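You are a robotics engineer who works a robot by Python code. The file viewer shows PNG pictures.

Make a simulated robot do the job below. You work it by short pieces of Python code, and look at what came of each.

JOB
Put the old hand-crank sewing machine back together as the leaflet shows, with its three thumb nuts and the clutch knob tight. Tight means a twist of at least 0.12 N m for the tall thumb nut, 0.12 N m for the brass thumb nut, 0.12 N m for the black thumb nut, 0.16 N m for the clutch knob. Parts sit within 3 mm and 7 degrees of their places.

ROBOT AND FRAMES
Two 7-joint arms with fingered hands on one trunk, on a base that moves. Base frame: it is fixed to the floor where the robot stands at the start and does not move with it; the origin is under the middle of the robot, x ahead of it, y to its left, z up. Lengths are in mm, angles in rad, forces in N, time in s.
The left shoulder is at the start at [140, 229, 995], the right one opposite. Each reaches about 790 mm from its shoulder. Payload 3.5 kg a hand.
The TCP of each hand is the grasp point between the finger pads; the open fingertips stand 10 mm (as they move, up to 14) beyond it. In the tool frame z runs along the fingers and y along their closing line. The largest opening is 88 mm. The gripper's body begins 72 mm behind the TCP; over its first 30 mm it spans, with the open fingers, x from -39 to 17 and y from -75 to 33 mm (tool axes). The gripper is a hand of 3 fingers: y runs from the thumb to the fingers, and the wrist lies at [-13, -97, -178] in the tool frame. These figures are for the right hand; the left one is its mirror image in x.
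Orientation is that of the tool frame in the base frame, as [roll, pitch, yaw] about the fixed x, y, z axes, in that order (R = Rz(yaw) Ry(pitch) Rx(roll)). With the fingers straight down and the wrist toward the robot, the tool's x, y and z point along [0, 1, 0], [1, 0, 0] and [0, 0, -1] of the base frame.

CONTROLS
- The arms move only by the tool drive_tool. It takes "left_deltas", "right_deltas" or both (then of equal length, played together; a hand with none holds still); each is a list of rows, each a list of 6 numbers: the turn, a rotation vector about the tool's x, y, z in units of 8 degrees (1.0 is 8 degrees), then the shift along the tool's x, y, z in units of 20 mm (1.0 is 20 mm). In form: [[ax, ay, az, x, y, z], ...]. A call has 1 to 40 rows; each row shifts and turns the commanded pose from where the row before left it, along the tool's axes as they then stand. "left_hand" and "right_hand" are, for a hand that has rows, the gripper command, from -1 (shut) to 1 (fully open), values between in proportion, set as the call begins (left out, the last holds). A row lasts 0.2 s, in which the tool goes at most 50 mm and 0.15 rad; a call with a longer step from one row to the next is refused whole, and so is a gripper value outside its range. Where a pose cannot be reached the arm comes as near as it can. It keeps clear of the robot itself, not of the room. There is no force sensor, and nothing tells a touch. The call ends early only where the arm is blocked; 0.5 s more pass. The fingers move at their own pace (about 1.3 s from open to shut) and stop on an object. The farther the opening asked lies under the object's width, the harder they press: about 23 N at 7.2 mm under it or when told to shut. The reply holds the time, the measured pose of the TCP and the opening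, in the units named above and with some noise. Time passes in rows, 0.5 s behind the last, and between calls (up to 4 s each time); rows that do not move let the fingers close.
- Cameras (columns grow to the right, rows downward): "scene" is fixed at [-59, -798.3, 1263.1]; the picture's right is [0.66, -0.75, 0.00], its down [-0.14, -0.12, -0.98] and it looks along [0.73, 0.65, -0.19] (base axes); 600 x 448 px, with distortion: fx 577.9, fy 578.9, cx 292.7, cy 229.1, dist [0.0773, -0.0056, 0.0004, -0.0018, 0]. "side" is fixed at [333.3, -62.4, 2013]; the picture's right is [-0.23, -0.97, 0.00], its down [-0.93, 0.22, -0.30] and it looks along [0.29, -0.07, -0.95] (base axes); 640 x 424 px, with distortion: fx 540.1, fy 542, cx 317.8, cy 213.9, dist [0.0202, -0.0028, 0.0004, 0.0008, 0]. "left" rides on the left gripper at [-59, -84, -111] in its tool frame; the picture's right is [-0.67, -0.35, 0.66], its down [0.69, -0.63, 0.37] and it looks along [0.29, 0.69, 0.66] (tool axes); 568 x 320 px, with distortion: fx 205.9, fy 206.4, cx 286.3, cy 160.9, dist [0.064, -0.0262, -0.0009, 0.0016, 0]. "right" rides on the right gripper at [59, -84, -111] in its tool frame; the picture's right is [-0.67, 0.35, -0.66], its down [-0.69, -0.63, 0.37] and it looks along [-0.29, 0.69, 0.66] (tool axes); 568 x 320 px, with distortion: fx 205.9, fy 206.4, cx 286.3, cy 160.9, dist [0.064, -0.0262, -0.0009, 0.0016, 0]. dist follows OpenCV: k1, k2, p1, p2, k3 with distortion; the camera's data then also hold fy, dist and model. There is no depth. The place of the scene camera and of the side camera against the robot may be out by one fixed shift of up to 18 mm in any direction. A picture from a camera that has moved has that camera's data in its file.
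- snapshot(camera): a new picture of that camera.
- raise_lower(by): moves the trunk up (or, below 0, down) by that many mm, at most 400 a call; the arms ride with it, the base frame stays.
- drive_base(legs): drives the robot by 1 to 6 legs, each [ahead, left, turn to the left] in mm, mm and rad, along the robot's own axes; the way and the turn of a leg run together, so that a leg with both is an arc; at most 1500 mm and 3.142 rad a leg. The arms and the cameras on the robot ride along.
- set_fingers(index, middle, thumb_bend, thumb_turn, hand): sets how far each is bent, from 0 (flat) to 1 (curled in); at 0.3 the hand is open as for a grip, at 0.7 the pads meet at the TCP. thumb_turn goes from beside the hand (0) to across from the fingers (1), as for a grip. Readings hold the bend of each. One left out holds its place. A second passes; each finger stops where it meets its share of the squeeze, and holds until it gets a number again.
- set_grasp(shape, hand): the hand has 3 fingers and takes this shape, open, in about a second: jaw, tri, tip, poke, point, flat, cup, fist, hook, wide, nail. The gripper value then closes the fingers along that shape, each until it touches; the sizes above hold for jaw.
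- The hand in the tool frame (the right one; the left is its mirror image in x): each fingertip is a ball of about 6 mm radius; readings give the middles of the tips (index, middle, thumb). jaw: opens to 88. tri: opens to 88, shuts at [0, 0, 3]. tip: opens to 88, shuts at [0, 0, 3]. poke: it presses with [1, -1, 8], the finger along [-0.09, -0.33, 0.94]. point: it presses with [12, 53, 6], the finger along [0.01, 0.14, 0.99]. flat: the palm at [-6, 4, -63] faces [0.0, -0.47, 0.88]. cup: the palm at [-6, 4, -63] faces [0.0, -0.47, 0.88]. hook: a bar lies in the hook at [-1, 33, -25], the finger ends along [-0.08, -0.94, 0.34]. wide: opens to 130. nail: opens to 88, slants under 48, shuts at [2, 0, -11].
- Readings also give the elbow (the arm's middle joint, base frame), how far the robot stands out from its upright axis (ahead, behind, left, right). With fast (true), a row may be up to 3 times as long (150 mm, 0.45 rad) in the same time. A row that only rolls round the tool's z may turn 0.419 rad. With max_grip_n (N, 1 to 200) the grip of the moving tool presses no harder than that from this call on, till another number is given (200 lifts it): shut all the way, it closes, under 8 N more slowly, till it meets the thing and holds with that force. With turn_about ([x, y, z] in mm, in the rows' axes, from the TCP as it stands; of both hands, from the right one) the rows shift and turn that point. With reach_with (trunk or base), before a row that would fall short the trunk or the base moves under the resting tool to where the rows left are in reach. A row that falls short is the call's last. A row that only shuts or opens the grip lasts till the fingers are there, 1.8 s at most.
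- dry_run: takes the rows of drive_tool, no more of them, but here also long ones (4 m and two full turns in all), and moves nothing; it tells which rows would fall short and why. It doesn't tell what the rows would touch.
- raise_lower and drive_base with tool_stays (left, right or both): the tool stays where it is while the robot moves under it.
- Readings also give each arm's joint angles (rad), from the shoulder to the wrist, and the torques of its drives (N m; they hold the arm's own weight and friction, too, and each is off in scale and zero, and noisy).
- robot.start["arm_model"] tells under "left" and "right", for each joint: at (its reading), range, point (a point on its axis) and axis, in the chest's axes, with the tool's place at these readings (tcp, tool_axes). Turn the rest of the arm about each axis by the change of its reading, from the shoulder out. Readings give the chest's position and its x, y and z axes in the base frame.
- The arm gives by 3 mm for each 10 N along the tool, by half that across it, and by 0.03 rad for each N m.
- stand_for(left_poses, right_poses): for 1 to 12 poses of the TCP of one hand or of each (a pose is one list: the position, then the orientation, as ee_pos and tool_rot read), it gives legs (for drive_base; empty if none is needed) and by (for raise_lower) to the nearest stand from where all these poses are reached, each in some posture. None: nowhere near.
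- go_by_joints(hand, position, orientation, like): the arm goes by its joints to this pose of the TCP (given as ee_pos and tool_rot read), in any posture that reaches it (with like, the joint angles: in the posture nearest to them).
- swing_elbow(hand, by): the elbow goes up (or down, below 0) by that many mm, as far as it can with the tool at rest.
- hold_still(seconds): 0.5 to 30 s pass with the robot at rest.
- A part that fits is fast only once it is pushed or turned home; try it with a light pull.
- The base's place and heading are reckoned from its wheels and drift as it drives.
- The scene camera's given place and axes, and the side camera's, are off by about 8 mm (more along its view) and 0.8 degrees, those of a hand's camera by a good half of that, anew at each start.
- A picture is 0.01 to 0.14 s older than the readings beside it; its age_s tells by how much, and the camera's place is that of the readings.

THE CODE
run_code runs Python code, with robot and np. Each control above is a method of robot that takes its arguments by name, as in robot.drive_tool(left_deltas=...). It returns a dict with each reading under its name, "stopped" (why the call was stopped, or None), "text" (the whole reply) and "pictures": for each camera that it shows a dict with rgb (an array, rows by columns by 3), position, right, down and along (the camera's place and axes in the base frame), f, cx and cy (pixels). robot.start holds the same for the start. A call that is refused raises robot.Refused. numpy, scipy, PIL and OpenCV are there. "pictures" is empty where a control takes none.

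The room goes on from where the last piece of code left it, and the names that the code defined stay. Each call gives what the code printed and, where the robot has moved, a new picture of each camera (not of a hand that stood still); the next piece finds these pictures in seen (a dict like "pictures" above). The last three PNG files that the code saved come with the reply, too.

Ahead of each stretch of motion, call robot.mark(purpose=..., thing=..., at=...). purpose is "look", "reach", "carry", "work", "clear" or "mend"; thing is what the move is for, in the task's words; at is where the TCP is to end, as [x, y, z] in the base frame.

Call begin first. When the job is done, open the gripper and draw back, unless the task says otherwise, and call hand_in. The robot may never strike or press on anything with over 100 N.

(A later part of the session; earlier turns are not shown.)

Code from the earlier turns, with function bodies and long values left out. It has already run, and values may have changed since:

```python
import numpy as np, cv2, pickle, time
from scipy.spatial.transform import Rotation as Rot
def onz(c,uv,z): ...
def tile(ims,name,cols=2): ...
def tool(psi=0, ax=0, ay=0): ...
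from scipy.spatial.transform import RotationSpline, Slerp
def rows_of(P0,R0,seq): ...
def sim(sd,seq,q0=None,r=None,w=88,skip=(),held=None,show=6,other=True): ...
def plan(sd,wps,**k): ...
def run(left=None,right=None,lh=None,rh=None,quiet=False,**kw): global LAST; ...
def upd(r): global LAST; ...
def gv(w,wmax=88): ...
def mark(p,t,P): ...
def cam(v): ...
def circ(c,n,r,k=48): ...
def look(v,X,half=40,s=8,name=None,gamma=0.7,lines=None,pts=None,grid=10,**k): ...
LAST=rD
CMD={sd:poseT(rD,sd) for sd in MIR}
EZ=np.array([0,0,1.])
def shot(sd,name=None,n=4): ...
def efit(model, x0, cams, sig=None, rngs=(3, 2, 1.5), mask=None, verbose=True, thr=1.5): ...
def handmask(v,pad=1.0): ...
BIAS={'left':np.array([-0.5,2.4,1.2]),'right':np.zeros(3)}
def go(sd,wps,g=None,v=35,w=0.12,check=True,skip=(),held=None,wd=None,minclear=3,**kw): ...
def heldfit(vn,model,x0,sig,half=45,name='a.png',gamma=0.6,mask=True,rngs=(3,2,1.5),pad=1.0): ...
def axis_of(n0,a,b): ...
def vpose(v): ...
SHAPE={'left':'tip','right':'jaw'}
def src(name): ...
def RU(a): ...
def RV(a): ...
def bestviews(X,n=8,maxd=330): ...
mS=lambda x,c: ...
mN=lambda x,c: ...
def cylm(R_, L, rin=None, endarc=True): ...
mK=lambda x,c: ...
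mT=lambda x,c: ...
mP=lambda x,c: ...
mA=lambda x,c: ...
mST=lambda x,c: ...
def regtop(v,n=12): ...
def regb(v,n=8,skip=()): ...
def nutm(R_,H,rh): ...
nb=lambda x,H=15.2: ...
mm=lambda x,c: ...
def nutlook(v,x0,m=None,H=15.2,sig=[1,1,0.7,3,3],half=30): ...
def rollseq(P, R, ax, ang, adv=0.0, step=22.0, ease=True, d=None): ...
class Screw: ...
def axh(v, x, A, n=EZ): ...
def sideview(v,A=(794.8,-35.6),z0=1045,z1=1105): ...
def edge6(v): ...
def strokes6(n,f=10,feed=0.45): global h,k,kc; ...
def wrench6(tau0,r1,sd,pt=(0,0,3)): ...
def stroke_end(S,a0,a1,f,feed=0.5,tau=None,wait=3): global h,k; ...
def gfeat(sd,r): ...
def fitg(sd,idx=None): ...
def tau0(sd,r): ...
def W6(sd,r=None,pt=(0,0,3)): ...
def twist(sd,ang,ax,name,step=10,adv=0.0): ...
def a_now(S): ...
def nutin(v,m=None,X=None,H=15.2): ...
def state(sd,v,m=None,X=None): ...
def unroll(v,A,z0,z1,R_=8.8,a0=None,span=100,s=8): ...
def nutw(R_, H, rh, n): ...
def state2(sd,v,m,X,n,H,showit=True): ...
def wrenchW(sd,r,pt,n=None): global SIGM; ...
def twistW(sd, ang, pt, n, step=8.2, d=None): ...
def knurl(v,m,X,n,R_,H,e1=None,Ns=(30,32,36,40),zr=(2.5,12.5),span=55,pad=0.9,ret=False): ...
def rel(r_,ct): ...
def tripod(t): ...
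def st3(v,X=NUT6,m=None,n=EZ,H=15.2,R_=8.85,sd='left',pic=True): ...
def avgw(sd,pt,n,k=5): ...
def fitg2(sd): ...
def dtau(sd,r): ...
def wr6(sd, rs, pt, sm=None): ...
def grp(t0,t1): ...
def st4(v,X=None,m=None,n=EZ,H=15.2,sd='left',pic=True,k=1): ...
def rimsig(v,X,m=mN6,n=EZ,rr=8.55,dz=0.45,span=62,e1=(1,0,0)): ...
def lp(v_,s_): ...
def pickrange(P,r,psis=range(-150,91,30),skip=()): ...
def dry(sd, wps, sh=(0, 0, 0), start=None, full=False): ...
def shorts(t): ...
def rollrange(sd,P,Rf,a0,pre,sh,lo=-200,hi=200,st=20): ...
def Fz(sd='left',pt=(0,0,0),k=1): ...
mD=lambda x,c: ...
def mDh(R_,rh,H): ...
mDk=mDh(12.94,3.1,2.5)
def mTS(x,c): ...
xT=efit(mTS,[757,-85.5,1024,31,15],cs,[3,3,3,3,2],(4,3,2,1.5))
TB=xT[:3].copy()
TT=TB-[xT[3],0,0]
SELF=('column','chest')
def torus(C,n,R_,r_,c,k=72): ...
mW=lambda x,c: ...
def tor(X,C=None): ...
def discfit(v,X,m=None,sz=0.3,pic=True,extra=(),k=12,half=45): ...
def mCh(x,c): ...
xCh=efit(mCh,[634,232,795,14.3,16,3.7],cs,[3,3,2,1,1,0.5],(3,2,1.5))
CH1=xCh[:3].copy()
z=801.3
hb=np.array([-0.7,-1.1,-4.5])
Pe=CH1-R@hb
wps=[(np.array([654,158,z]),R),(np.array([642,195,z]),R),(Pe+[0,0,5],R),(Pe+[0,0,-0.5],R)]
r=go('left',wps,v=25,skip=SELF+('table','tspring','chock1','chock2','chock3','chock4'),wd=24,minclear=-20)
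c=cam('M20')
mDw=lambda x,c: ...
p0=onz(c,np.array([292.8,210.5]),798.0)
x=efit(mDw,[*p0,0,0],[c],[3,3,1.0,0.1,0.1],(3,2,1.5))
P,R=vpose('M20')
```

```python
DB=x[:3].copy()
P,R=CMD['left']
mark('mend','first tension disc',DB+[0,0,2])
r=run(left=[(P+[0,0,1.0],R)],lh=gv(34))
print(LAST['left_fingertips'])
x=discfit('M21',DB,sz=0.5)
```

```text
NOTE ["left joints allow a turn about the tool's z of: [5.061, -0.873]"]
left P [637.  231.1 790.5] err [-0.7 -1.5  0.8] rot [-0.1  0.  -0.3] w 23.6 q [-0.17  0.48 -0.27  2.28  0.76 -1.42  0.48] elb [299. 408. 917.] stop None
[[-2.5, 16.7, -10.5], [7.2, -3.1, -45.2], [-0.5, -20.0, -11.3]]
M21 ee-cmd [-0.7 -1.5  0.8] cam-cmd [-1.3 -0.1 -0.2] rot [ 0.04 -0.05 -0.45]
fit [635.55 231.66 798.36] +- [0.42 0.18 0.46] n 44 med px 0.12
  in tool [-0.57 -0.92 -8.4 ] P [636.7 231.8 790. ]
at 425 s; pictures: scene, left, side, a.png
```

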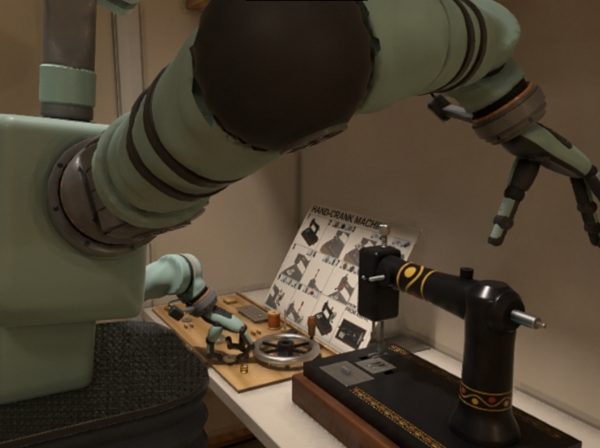

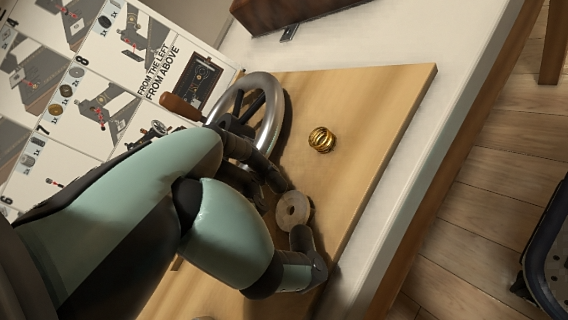

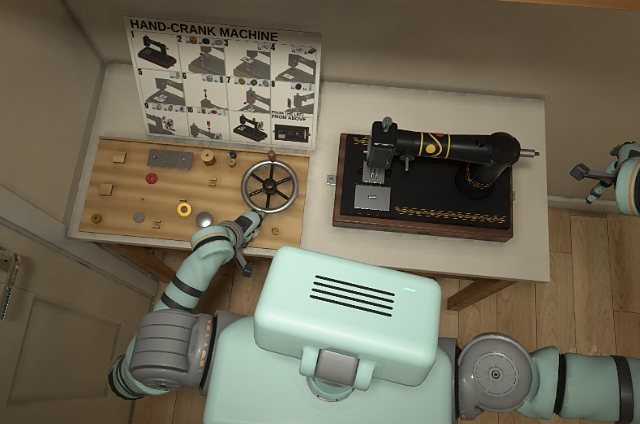

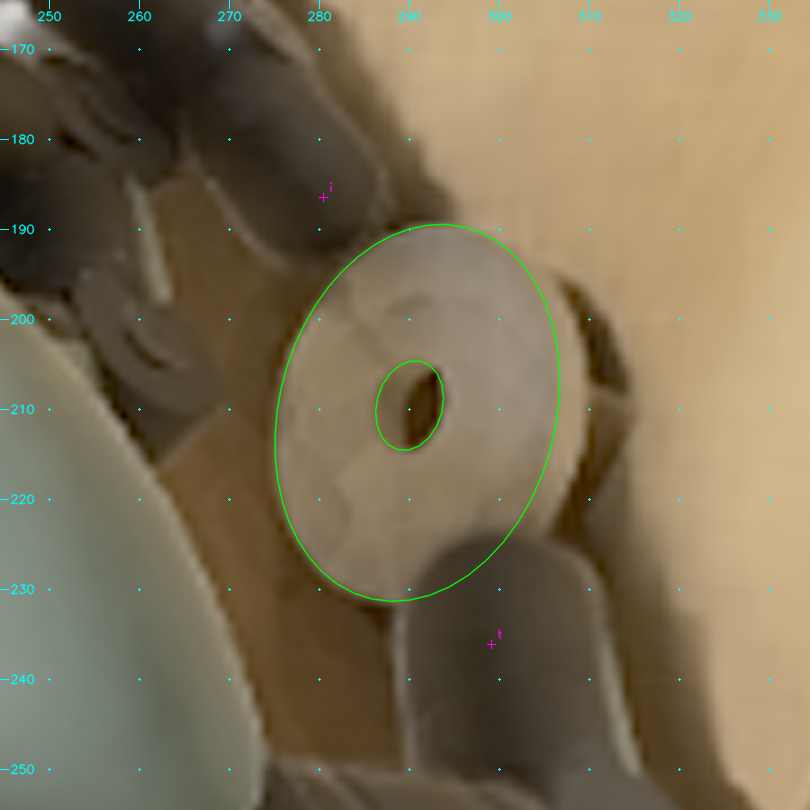

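```python
P,R=CMD['left']
print(Fz())
r=run(left=[(P+[0,0,1.0],R)],lh=gv(35),max_grip_n=30)
print(LAST['left_fingertips'],Fz())
x=discfit('M22',DB,sz=0.5)
```

```text
[-0.8  0.4  0.9]
NOTE ["left joints allow a turn about the tool's z of: [5.061, -0.873]"]
left P [637.9 231.6 791.6] err [ 0.2 -1.   0.9] rot [-0.1  0.  -0.3] w 34.5 q [-0.16  0.48 -0.26  2.28  0.76 -1.42  0.48] elb [300. 407. 916.] stop None
[[-1.3, 23.3, -11.2], [7.0, -3.1, -40.2], [-1.3, -24.6, -11.4]] [ 0.2 -0.3 -0.5]
M22 ee-cmd [ 0.2 -1.   0.9] cam-cmd [ 0.6 -0.1  0.3] rot [-0.1   0.01 -0.5 ]
fit [636.69 231.53 798.54] +- [0.41 0.16 0.45] n 49 med px 0.10
  in tool [-1.05 -0.98 -7.25] P [638.  232.  791.3]
at 425 s; pictures: scene, left, side, a.png
```

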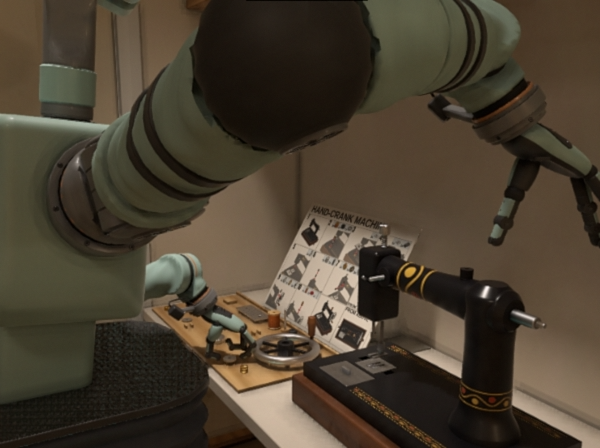

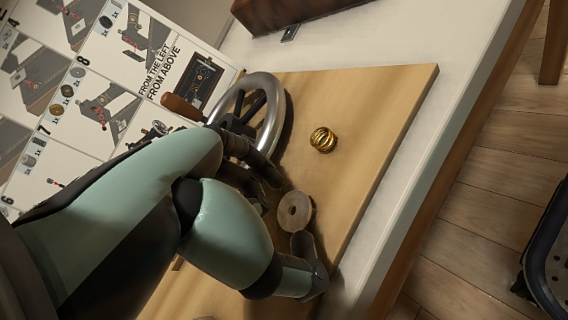

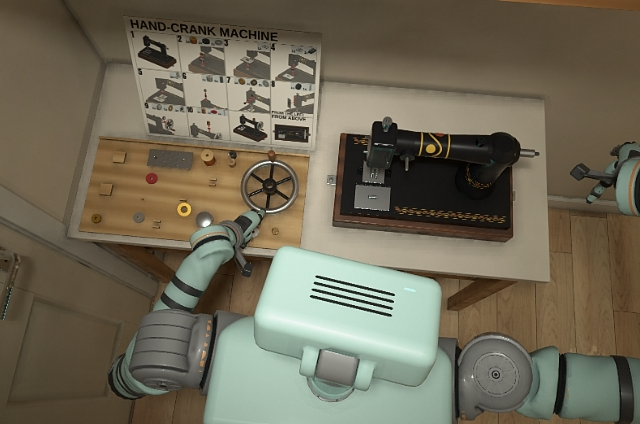

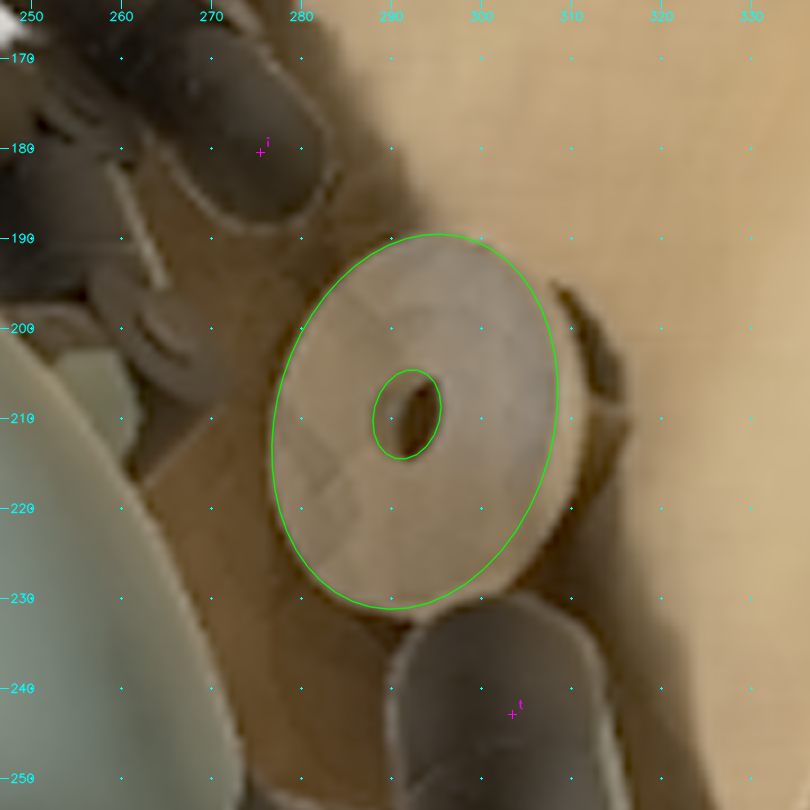

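```python
DB=np.array([636.7,231.4,798.4])
SHAPE['left']='jaw'
for z in (820,828,836,844):
    sim('left',[(np.array([637,231.5,z]),tool(-24))],w=88,skip=SELF,show=4)
for psi in (-24,-10,10):
  for w in (34,26):
    Rn=tool(psi); Pn=DB+[0,0,-1.25]-Rn@np.array([1.5,0.7,3.0])
    sim('left',[(Pn,Rn)],w=w,skip=SELF,show=6)
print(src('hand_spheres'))
```

```text
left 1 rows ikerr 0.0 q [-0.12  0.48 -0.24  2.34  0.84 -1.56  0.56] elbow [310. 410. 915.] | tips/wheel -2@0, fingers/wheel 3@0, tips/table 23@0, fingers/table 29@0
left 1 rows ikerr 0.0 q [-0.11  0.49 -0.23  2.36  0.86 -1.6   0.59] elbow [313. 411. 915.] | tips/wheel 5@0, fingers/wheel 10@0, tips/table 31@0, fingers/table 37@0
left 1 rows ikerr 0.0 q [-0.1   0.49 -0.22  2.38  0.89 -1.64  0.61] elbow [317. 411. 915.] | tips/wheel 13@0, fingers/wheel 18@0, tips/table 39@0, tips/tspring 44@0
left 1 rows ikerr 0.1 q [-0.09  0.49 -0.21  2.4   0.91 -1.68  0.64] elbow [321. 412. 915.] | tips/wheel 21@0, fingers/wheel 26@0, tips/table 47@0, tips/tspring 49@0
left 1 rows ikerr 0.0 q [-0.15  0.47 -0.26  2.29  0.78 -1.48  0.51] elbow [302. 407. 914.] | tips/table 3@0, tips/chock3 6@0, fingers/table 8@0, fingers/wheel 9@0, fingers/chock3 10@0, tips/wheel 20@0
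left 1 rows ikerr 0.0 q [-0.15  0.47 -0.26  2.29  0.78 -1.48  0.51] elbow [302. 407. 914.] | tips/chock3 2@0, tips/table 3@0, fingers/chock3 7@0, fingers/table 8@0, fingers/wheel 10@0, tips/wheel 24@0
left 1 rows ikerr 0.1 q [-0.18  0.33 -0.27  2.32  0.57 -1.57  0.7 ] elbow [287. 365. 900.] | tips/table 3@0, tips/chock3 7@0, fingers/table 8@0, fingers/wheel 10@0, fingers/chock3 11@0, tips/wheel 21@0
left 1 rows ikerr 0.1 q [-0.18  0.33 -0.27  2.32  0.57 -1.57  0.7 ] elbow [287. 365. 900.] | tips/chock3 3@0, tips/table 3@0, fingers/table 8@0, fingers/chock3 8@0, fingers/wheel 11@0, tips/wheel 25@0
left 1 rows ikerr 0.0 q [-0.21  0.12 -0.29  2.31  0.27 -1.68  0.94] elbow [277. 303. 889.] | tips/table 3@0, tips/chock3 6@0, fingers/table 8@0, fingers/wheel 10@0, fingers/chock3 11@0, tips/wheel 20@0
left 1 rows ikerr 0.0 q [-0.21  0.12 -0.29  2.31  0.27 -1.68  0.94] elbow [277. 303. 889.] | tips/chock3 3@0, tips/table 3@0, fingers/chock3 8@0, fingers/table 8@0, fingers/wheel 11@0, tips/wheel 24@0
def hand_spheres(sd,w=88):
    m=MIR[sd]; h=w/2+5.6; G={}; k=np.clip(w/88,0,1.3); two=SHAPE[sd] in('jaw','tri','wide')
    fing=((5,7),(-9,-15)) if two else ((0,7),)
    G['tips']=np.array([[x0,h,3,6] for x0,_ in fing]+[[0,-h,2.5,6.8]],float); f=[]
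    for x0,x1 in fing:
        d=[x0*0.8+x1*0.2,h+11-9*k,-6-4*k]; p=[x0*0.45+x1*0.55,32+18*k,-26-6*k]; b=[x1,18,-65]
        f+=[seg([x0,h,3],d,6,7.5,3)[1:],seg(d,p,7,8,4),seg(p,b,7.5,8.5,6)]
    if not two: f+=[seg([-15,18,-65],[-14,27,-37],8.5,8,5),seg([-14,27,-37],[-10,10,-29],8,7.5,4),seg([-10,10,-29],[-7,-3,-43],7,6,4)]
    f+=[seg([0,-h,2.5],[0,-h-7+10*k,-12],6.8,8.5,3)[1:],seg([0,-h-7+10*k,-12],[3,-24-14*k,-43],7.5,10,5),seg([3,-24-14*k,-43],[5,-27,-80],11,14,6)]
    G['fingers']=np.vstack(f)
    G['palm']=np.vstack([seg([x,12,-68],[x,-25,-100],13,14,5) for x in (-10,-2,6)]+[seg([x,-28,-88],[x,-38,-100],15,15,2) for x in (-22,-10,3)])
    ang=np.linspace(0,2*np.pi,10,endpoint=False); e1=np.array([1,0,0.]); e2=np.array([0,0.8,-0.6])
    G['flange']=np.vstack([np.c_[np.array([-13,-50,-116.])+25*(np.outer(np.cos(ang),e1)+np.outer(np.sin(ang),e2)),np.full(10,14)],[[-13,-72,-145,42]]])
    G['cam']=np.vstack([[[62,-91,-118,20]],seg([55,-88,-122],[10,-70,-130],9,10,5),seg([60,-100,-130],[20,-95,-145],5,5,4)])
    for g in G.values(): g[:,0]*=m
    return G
at 425 s; pictures: none, as the robot has not moved
```

```python
Rn=tool(-24)
Pn=DB+[0,0,-1.25]-Rn@np.array([1.5,0.7,3.0]); print(Pn)
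BIAS['left']=np.array([0.3,-0.5,0.6])
SHAPE['left']='nail'
r=go('left',[(np.array([Pn[0],Pn[1],831.]),Rn)],v=14,skip=SELF,check=False)
r=upd(robot.set_grasp(shape='jaw',hand='left')); SHAPE['left']='jaw'; print(r['left_width'],r['left_fingertips'])
x=discfit('M23',DB,sz=0.3,half=40)
```

```text
[635.45 230.31 800.15]
NOTE ["left joints allow a turn about the tool's z of: [5.061, -1.047]"]
left P [635.8 230.5 831.7] err [ 0.7 -0.4  1.3] rot [ 0.1  0.1 -0.4] w 34.7 q [-0.12  0.5  -0.23  2.39  0.87 -1.62  0.61] elb [314. 414. 915.] stop None
78.1 [[-4.7, 48.7, 2.1], [8.1, 44.9, 3.7], [-1.2, -48.9, 2.0]]
M23 ee-cmd [ 0.7 -0.4  1.1] cam-cmd [-0.8 -0.   1.1] rot [ 0.09  0.16 -0.42]
fit [635.84 231.75 798.45] +- [0.28 0.16 0.29] n 60 med px 0.16
  in tool [ 1.33  0.32 33.03] P [635.1 230.6 831.5]
at 427 s; pictures: scene, left, side, a.png
```

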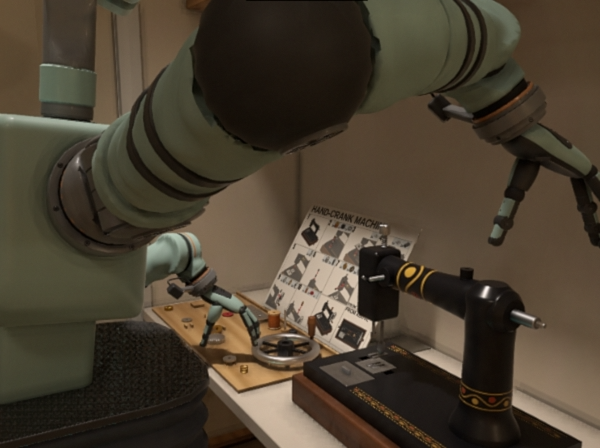

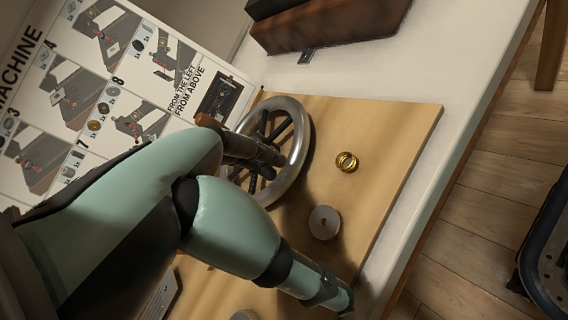

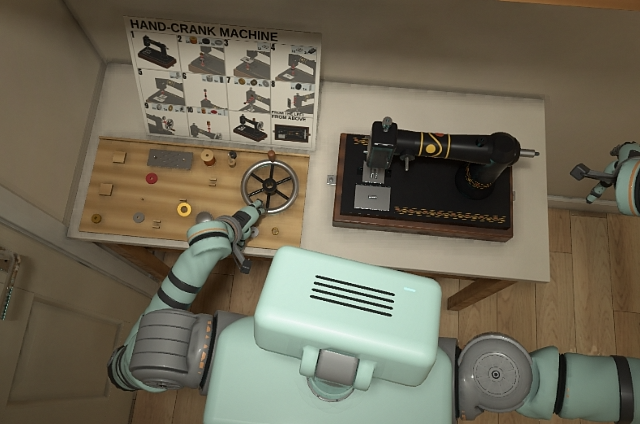

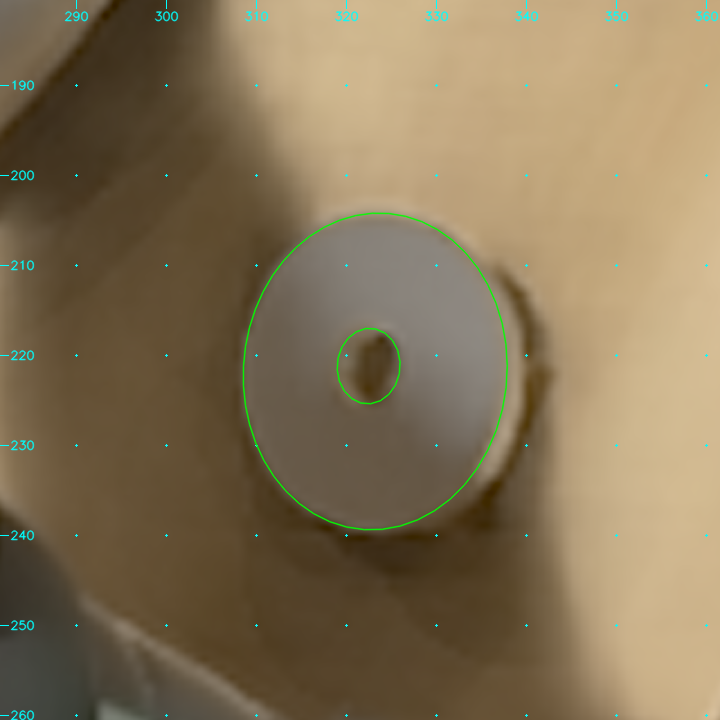

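```python
P,R=CMD['left']
dz=[-1.5,-4,-9,-16,-23,-28.5,-31.0]
r=run(left=[(P+[0.2*k/7,-0.3*k/7,d],R) for k,d in enumerate(dz,1)],lh=gv(33),max_grip_n=30)
print(LAST['left_fingertips'],Fz())
x=discfit('M24',DB,sz=0.3,half=40)
```

```text
NOTE ["left joints allow a turn about the tool's z of: [4.887, -0.873]"]
left P [633.4 228.3 800.9] err [-2.  -2.2  1.5] rot [ 0.1  0.1 -0.4] w 33.1 q [-0.16  0.47 -0.26  2.31  0.78 -1.49  0.51] elb [300. 405. 914.] stop None
[[-4.9, 21.5, 3.4], [9.2, 22.6, 2.5], [-0.7, -23.1, 2.6]] [-0.3  0.3  0.9]
M24 ee-cmd [-2.  -2.2  1.5] cam-cmd [-2.2  0.1  1.4] rot [ 0.05  0.27 -0.36]
fit [635.8  230.94 798.43] +- [0.29 0.16 0.29] n 47 med px 0.13
  in tool [2.4  1.72 2.43] P [633.3 229.5 800.9]
at 429 s; pictures: scene, left, side, a.png
```

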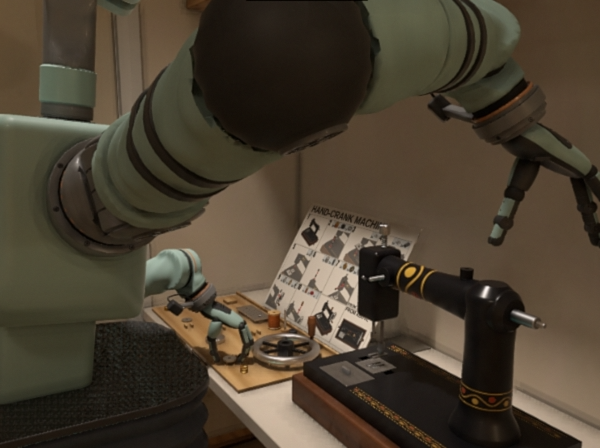

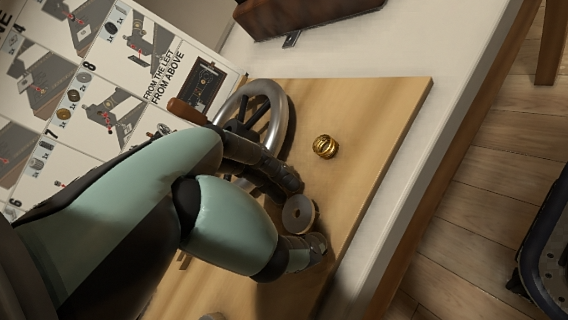

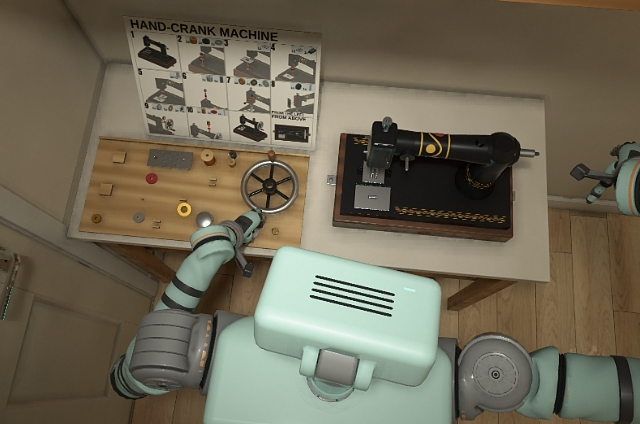

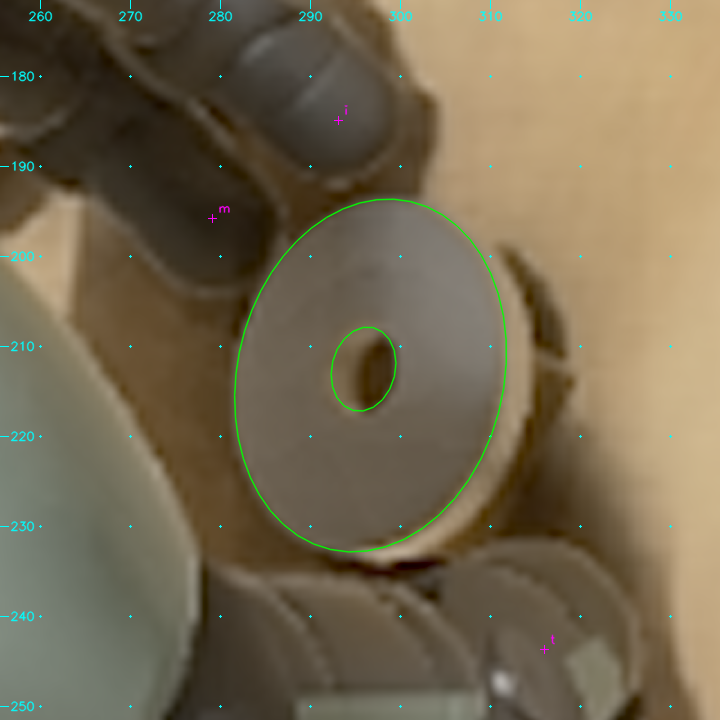

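```python
P,R=CMD['left']
d=R@np.array([0.9,1.1,1.0])
r=run(left=[(P+d,R),(P+d,R)],lh=-1,max_grip_n=5)
print(LAST['left_fingertips'],Fz())
x=discfit('M25',DB,sz=0.3,half=40)
```

```text
NOTE ["left joints allow a turn about the tool's z of: [5.061, -0.873]"]
left P [634.8 230.7 800.7] err [-2.  -0.2  2.3] rot [ 0.1  0.1 -0.2] w 17.7 q [-0.16  0.47 -0.26  2.31  0.78 -1.48  0.5 ] elb [303. 408. 914.] stop None
[[-4.4, 16.5, 4.5], [9.5, 14.9, 3.3], [-0.5, -17.3, 2.1]] [ 1.1 -0.4 -0.2]
M25 ee-cmd [-2.  -0.2  2.3] cam-cmd [-2.8  1.3  1.1] rot [-0.01  0.23 -0.35]
fit [634.84 232.51 798.4 ] +- [0.32 0.24 0.3 ] n 32 med px 0.21
  in tool [1.17 0.04 1.69] P [634.3 231.5 800.1]
at 430 s; pictures: scene, left, side, a.png
```

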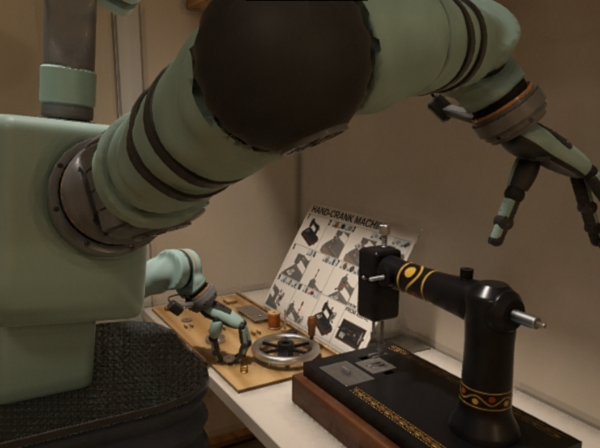

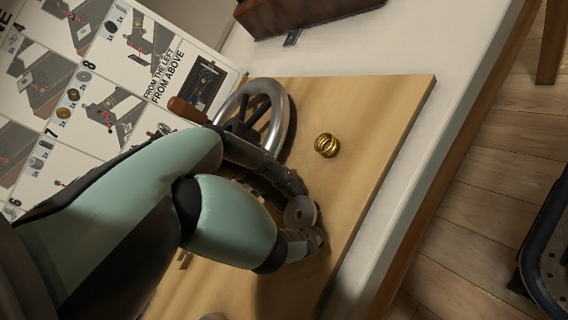

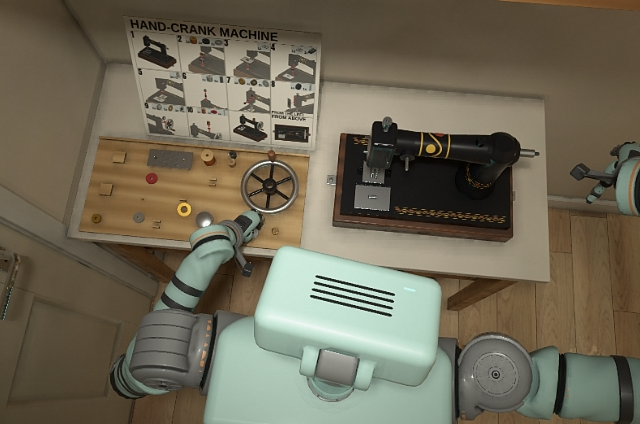

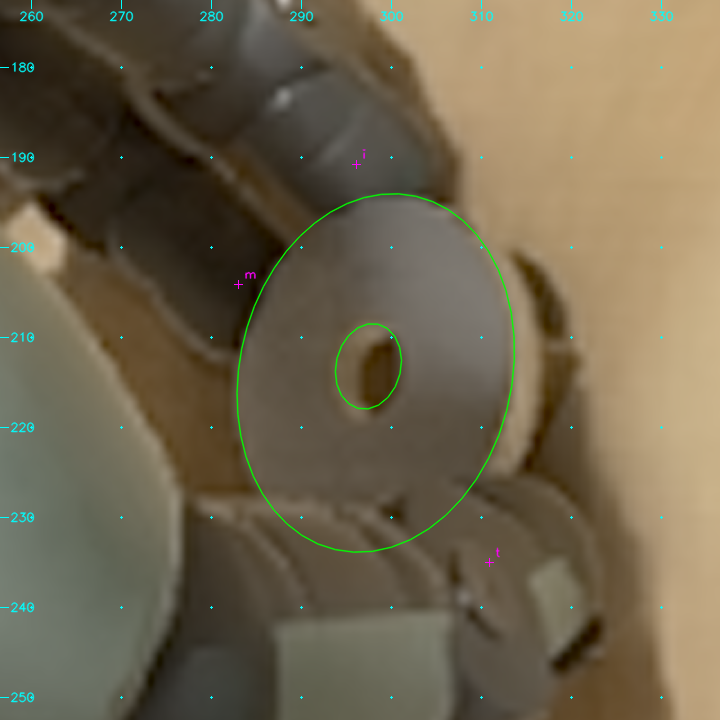

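```python
mark('carry','first tension disc',TB+[-4,0,0])
P,R=CMD['left']
r=run(left=[(P+[0,0,3],R),(P+[0,0,10],R),(P+[0,0,16],R)])
print(LAST['left_fingertips'])
shot('left','M26',12)
xh=heldfit('M26',mDk,[1.17,0.04,1.69,0,0],[2,2,1.5,0.15,0.15],half=40)
```

```text
NOTE ["left joints allow a turn about the tool's z of: [4.887, -0.873]"]
left P [634.6 229.9 816.4] err [-2.1 -1.   2. ] rot [ 0.   0.  -0.2] w 18.9 q [-0.14  0.48 -0.24  2.35  0.82 -1.56  0.55] elb [304. 407. 915.] stop None
[[-6.4, 16.0, 4.3], [10.3, 14.7, 3.2], [0.0, -17.7, 2.3]]
M26 ee-cmd [-2.1 -1.   2. ] cam-cmd [-1.1  0.9  1.1] rot [ 0.14  0.02 -0.36]
fit [ 0.57  0.08  0.89 -0.01 -0.  ] +- [0.52 0.76 1.15 0.15 0.15] n 53 med px 0.26
at 431 s; pictures: scene, left, side, a.png
```

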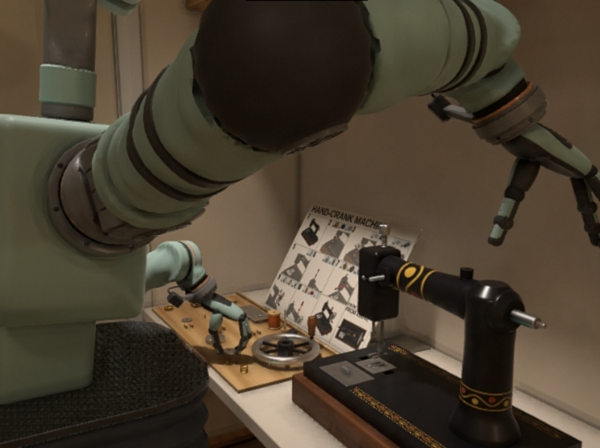

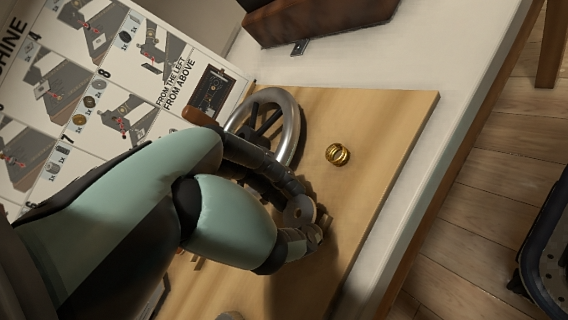

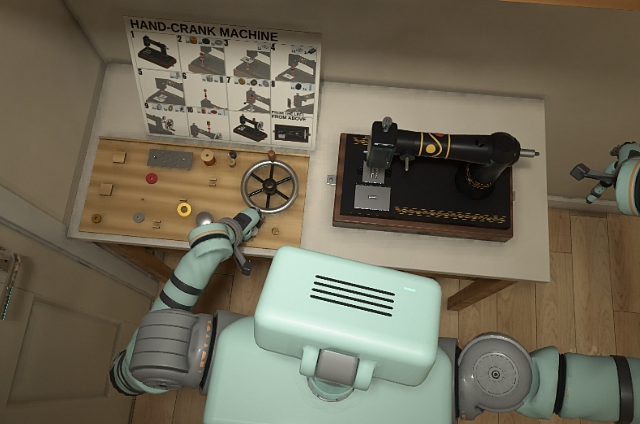

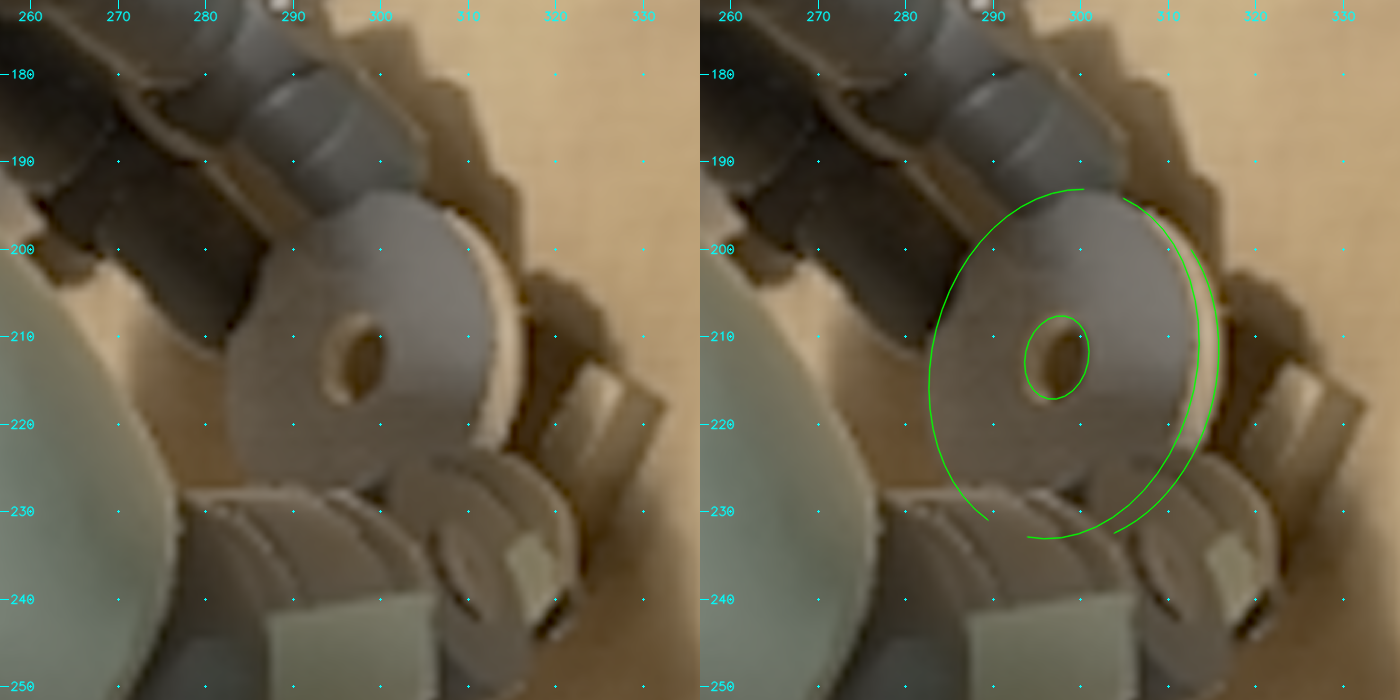

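```python
Rg=RU(-30); R0=CMD['left'][1]
sl=Slerp([0,1],Rot.from_matrix(np.array([R0,Rg])))
Ph=TT-Rg@np.array([0.9,0.05,16.0])
BIAS['left']=np.array([-1.,0.,1.])
wps=[(np.array([645,228,860.]),sl(0.08).as_matrix()),(np.array([705,175,965.]),sl(0.5).as_matrix()),(np.array([700,10,1020.]),sl(0.88).as_matrix()),(Ph,Rg)]
s_=plan('left',[(P-BIAS['left'],R) for P,R in wps],v=30,w=0.11)
q,wo,Q=sim('left',s_,w=20,skip=SELF,show=8)
print(robot.dry_run(left_deltas=rows_of(*CMD['left'],s_))['text'])
print(Ph)
```

```text
left 25 rows ikerr 0.0 q [ 1.17  0.12 -1.22  1.99  0.84 -2.2  -0.4 ] elbow [ 621.  218. 1043.] | tips/tens 8@23, fingers/tens 13@23, fingers/wheel 25@0, tips/chock3 26@0, tips/guide 26@22, tips/wheel 27@0, fingers/guide 32@22, fingers/chock3 32@0
every row is in reach
left fingertips at the last pose, as now bent (base frame): [[646.0, -315.0, 1007.0], [641.0, -327.0, 1016.0], [648.0, -304.0, 1039.0]]
[ 711.71  -84.58 1024.28]
at 431 s; pictures: scene, side
```

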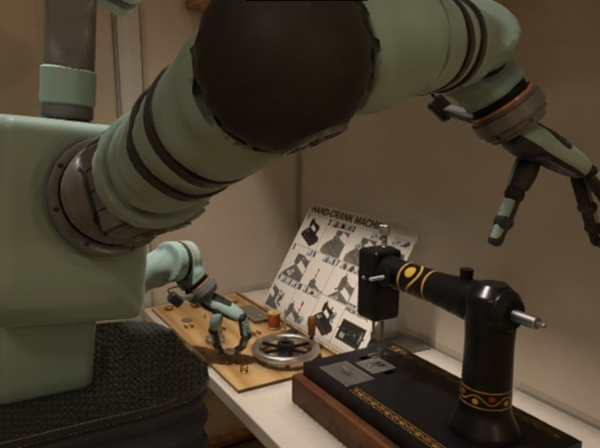

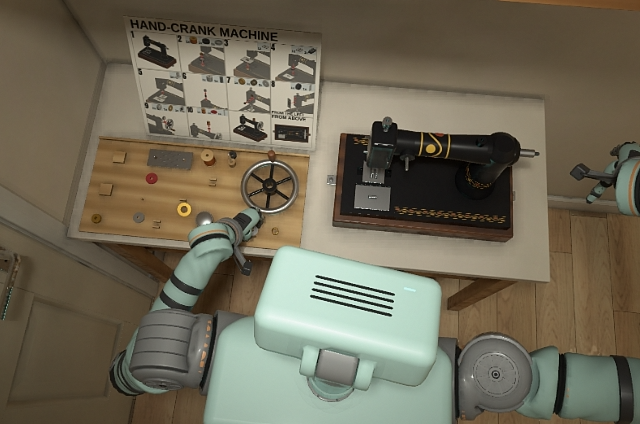

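```python
r=run(left=s_)
print(LAST['left_fingertips'])
shot('left','M27',12)
xh=heldfit('M27',mDk,[0.8,0.05,1.3,0,0],[2,2,0.7,0.15,0.15],half=45)
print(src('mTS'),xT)
c=cam('M27'); look(c,TB,70,7,'b.png',0.5,[L[0] if isinstance(L,tuple) else L for L in mTS(xT,c)])
```

```text
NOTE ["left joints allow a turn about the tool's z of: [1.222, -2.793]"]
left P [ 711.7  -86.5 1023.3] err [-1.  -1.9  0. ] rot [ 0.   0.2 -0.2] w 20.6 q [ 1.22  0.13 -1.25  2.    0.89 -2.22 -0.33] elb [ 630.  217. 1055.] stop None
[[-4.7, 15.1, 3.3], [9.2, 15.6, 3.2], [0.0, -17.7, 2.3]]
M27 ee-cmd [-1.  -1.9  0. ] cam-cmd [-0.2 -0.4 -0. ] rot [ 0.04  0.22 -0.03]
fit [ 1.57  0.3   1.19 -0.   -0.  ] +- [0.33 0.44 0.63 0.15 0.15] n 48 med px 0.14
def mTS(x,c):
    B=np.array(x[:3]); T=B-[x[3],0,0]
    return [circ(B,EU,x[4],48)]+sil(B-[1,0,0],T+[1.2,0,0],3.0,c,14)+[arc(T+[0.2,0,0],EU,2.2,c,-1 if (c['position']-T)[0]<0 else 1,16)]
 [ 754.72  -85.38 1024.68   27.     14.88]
at 436 s; pictures: scene, left, side, a.png, b.png
```

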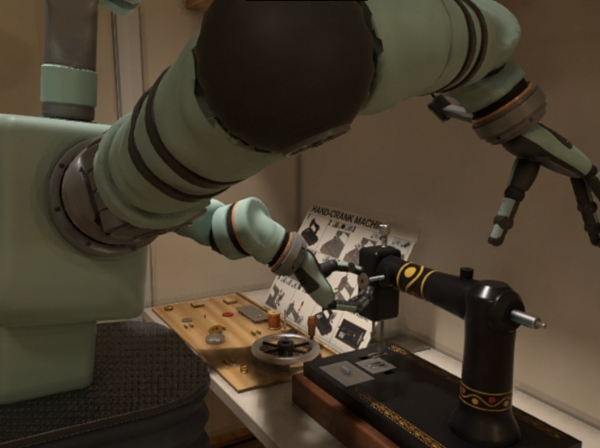

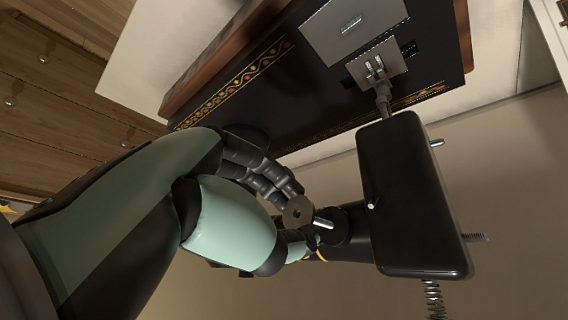

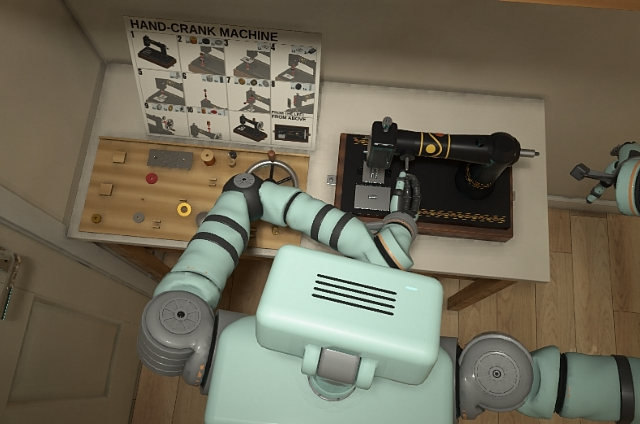

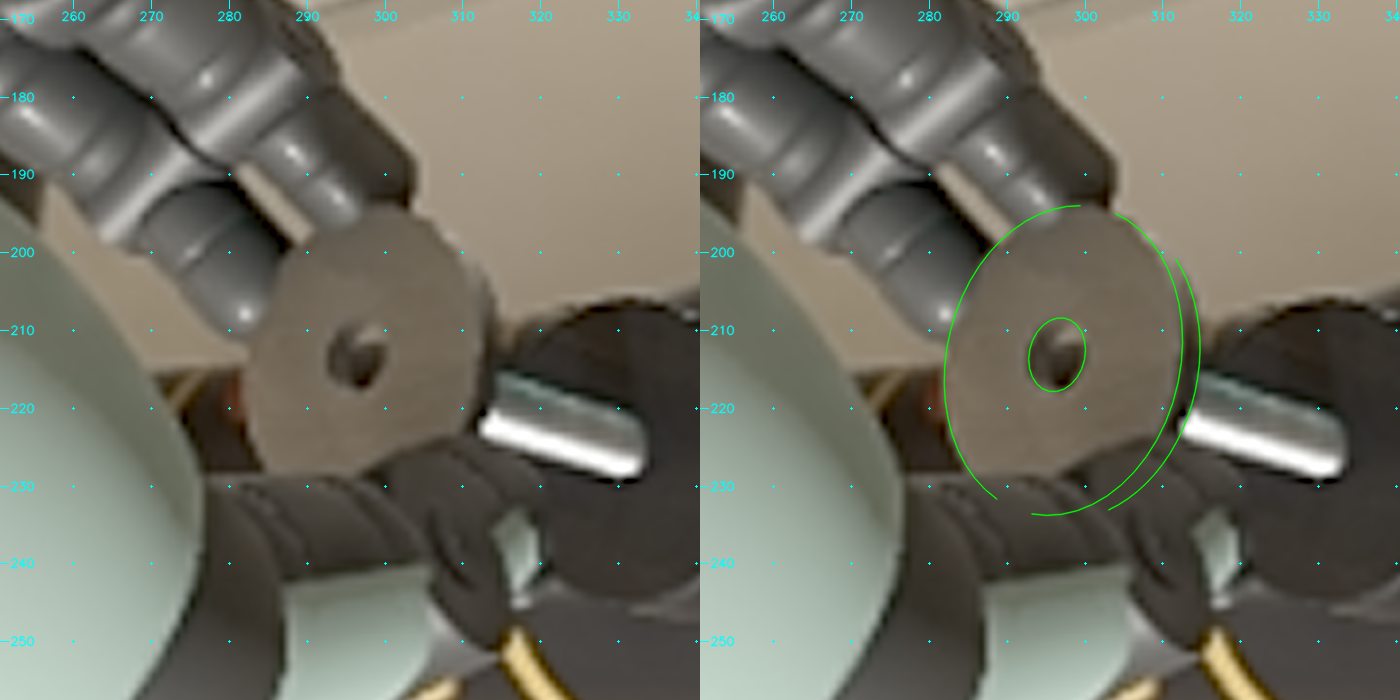

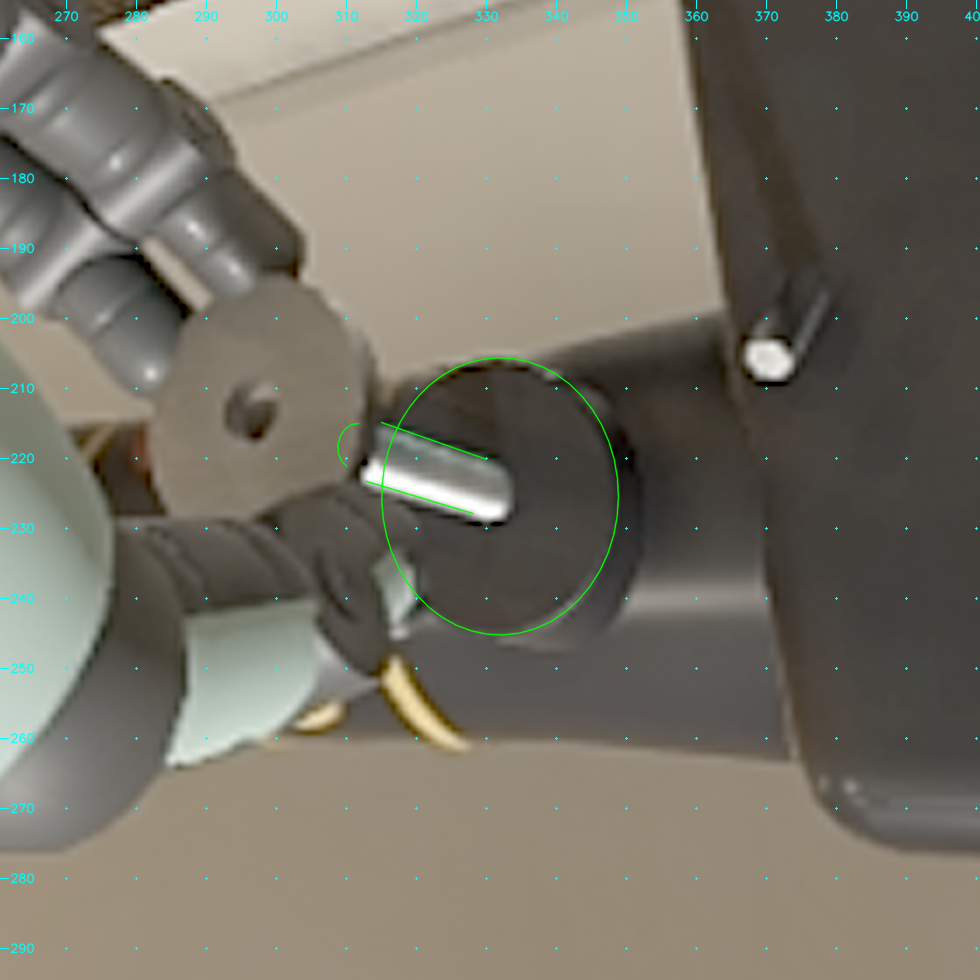

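```python
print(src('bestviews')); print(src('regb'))
bv=bestviews(TB); print(bv)
```

```text
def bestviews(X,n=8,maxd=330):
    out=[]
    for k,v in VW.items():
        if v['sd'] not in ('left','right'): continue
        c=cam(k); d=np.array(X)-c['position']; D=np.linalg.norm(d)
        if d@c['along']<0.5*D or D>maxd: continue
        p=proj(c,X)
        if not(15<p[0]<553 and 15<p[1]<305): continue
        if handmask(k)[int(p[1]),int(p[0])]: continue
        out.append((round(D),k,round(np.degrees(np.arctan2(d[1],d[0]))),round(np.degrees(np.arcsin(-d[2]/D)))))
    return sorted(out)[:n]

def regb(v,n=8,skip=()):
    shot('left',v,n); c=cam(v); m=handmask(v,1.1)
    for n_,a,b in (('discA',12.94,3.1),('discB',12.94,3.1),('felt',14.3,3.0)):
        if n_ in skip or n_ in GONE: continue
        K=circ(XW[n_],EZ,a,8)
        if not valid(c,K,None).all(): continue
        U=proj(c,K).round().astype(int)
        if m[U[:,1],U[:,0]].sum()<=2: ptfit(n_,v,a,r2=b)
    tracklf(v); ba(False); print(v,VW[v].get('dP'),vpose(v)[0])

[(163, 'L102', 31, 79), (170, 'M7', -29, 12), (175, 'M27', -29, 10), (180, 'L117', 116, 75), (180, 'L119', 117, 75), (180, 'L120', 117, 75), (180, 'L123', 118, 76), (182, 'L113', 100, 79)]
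at 436 s; pictures: none, as the robot has not moved
```

```python
bv=bestviews(TB+[-12,0,0],60,300); print(bv)
names=['M7','M27']
seen_=[]
for D,k,az,el in bv:
    if k in names: continue
    if all(np.hypot((az-a+180)%360-180,el-e)>14 for a,e in seen_): seen_.append((az,el)); names.append(k)
print(names)
names=names[:9]
ims=[look(cam(k),TB+[-12,0,0],36,8,None,0.55,[L[0] if isinstance(L,tuple) else L for L in mTS(xT,cam(k))]) for k in names]
for im,k in zip(ims,names): cv2.putText(im,k,(250,560),0,0.8,(255,255,0),2)
tile(ims,'a.png',3)
```

```text
[(160, 'M7', -31, 12), (162, 'L102', 48, 82), (165, 'M27', -31, 11), (186, 'L101', 42, 84), (190, 'L122', -60, 66), (191, 'L125', -60, 66), (191, 'T0', -61, 66), (191, 'T3', -61, 66), (192, 'T23', -46, 72), (193, 'L100', 41, 84), (193, 'T24', -47, 73), (193, 'T25', -47, 73), (193, 'T26', -46, 72), (195, 'T22', -46, 72), (198, 'T4', -71, 62), (199, 'L99', 45, 84), (200, 'T27', -59, 66), (202, 'T19', -47, 73), (202, 'T20', -47, 73), (202, 'T21', -47, 73), (205, 'T5', -81, 58), (207, 'L94', -52, 72), (207, 'T1', -81, 57), (207, 'T7', -87, 51), (208, 'T6', -86, 52), (210, 'T28', -71, 61), (211, 'T17', -100, 39), (213, 'T33', -94, 39), (213, 'T34', -94, 39), (214, 'T35', -92, 39), (216, 'T29', -80, 57), (218, 'T8', -101, 48), (222, 'T18', -112, 37), (226, 'T36', -106, 36), (227, 'T38', -106, 36), (228, 'T9', -115, 46), (229, 'E124', -117, 48), (230, 'E121', -114, 49), (231, 'T10', -118, 45), (231, 'T30', -83, 59), (231, 'T37', -107, 38), (231, 'T37b', -107, 38), (232, 'E123', -116, 48), (233, 'E122', -116, 48), (233, 'T2', -114, 48), (234, 'E120', -115, 48), (234, 'L114', -111, 49), (235, 'E118', -116, 48), (235, 'E119', -116, 48), (235, 'T11', -118, 46), (235, 'T12', -118, 46), (269, 'R1', -28, 78)]
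['M7', 'M27', 'L102', 'L122', 'T23', 'T5', 'T17', 'T9', 'R1']
at 436 s; pictures: a.png
```

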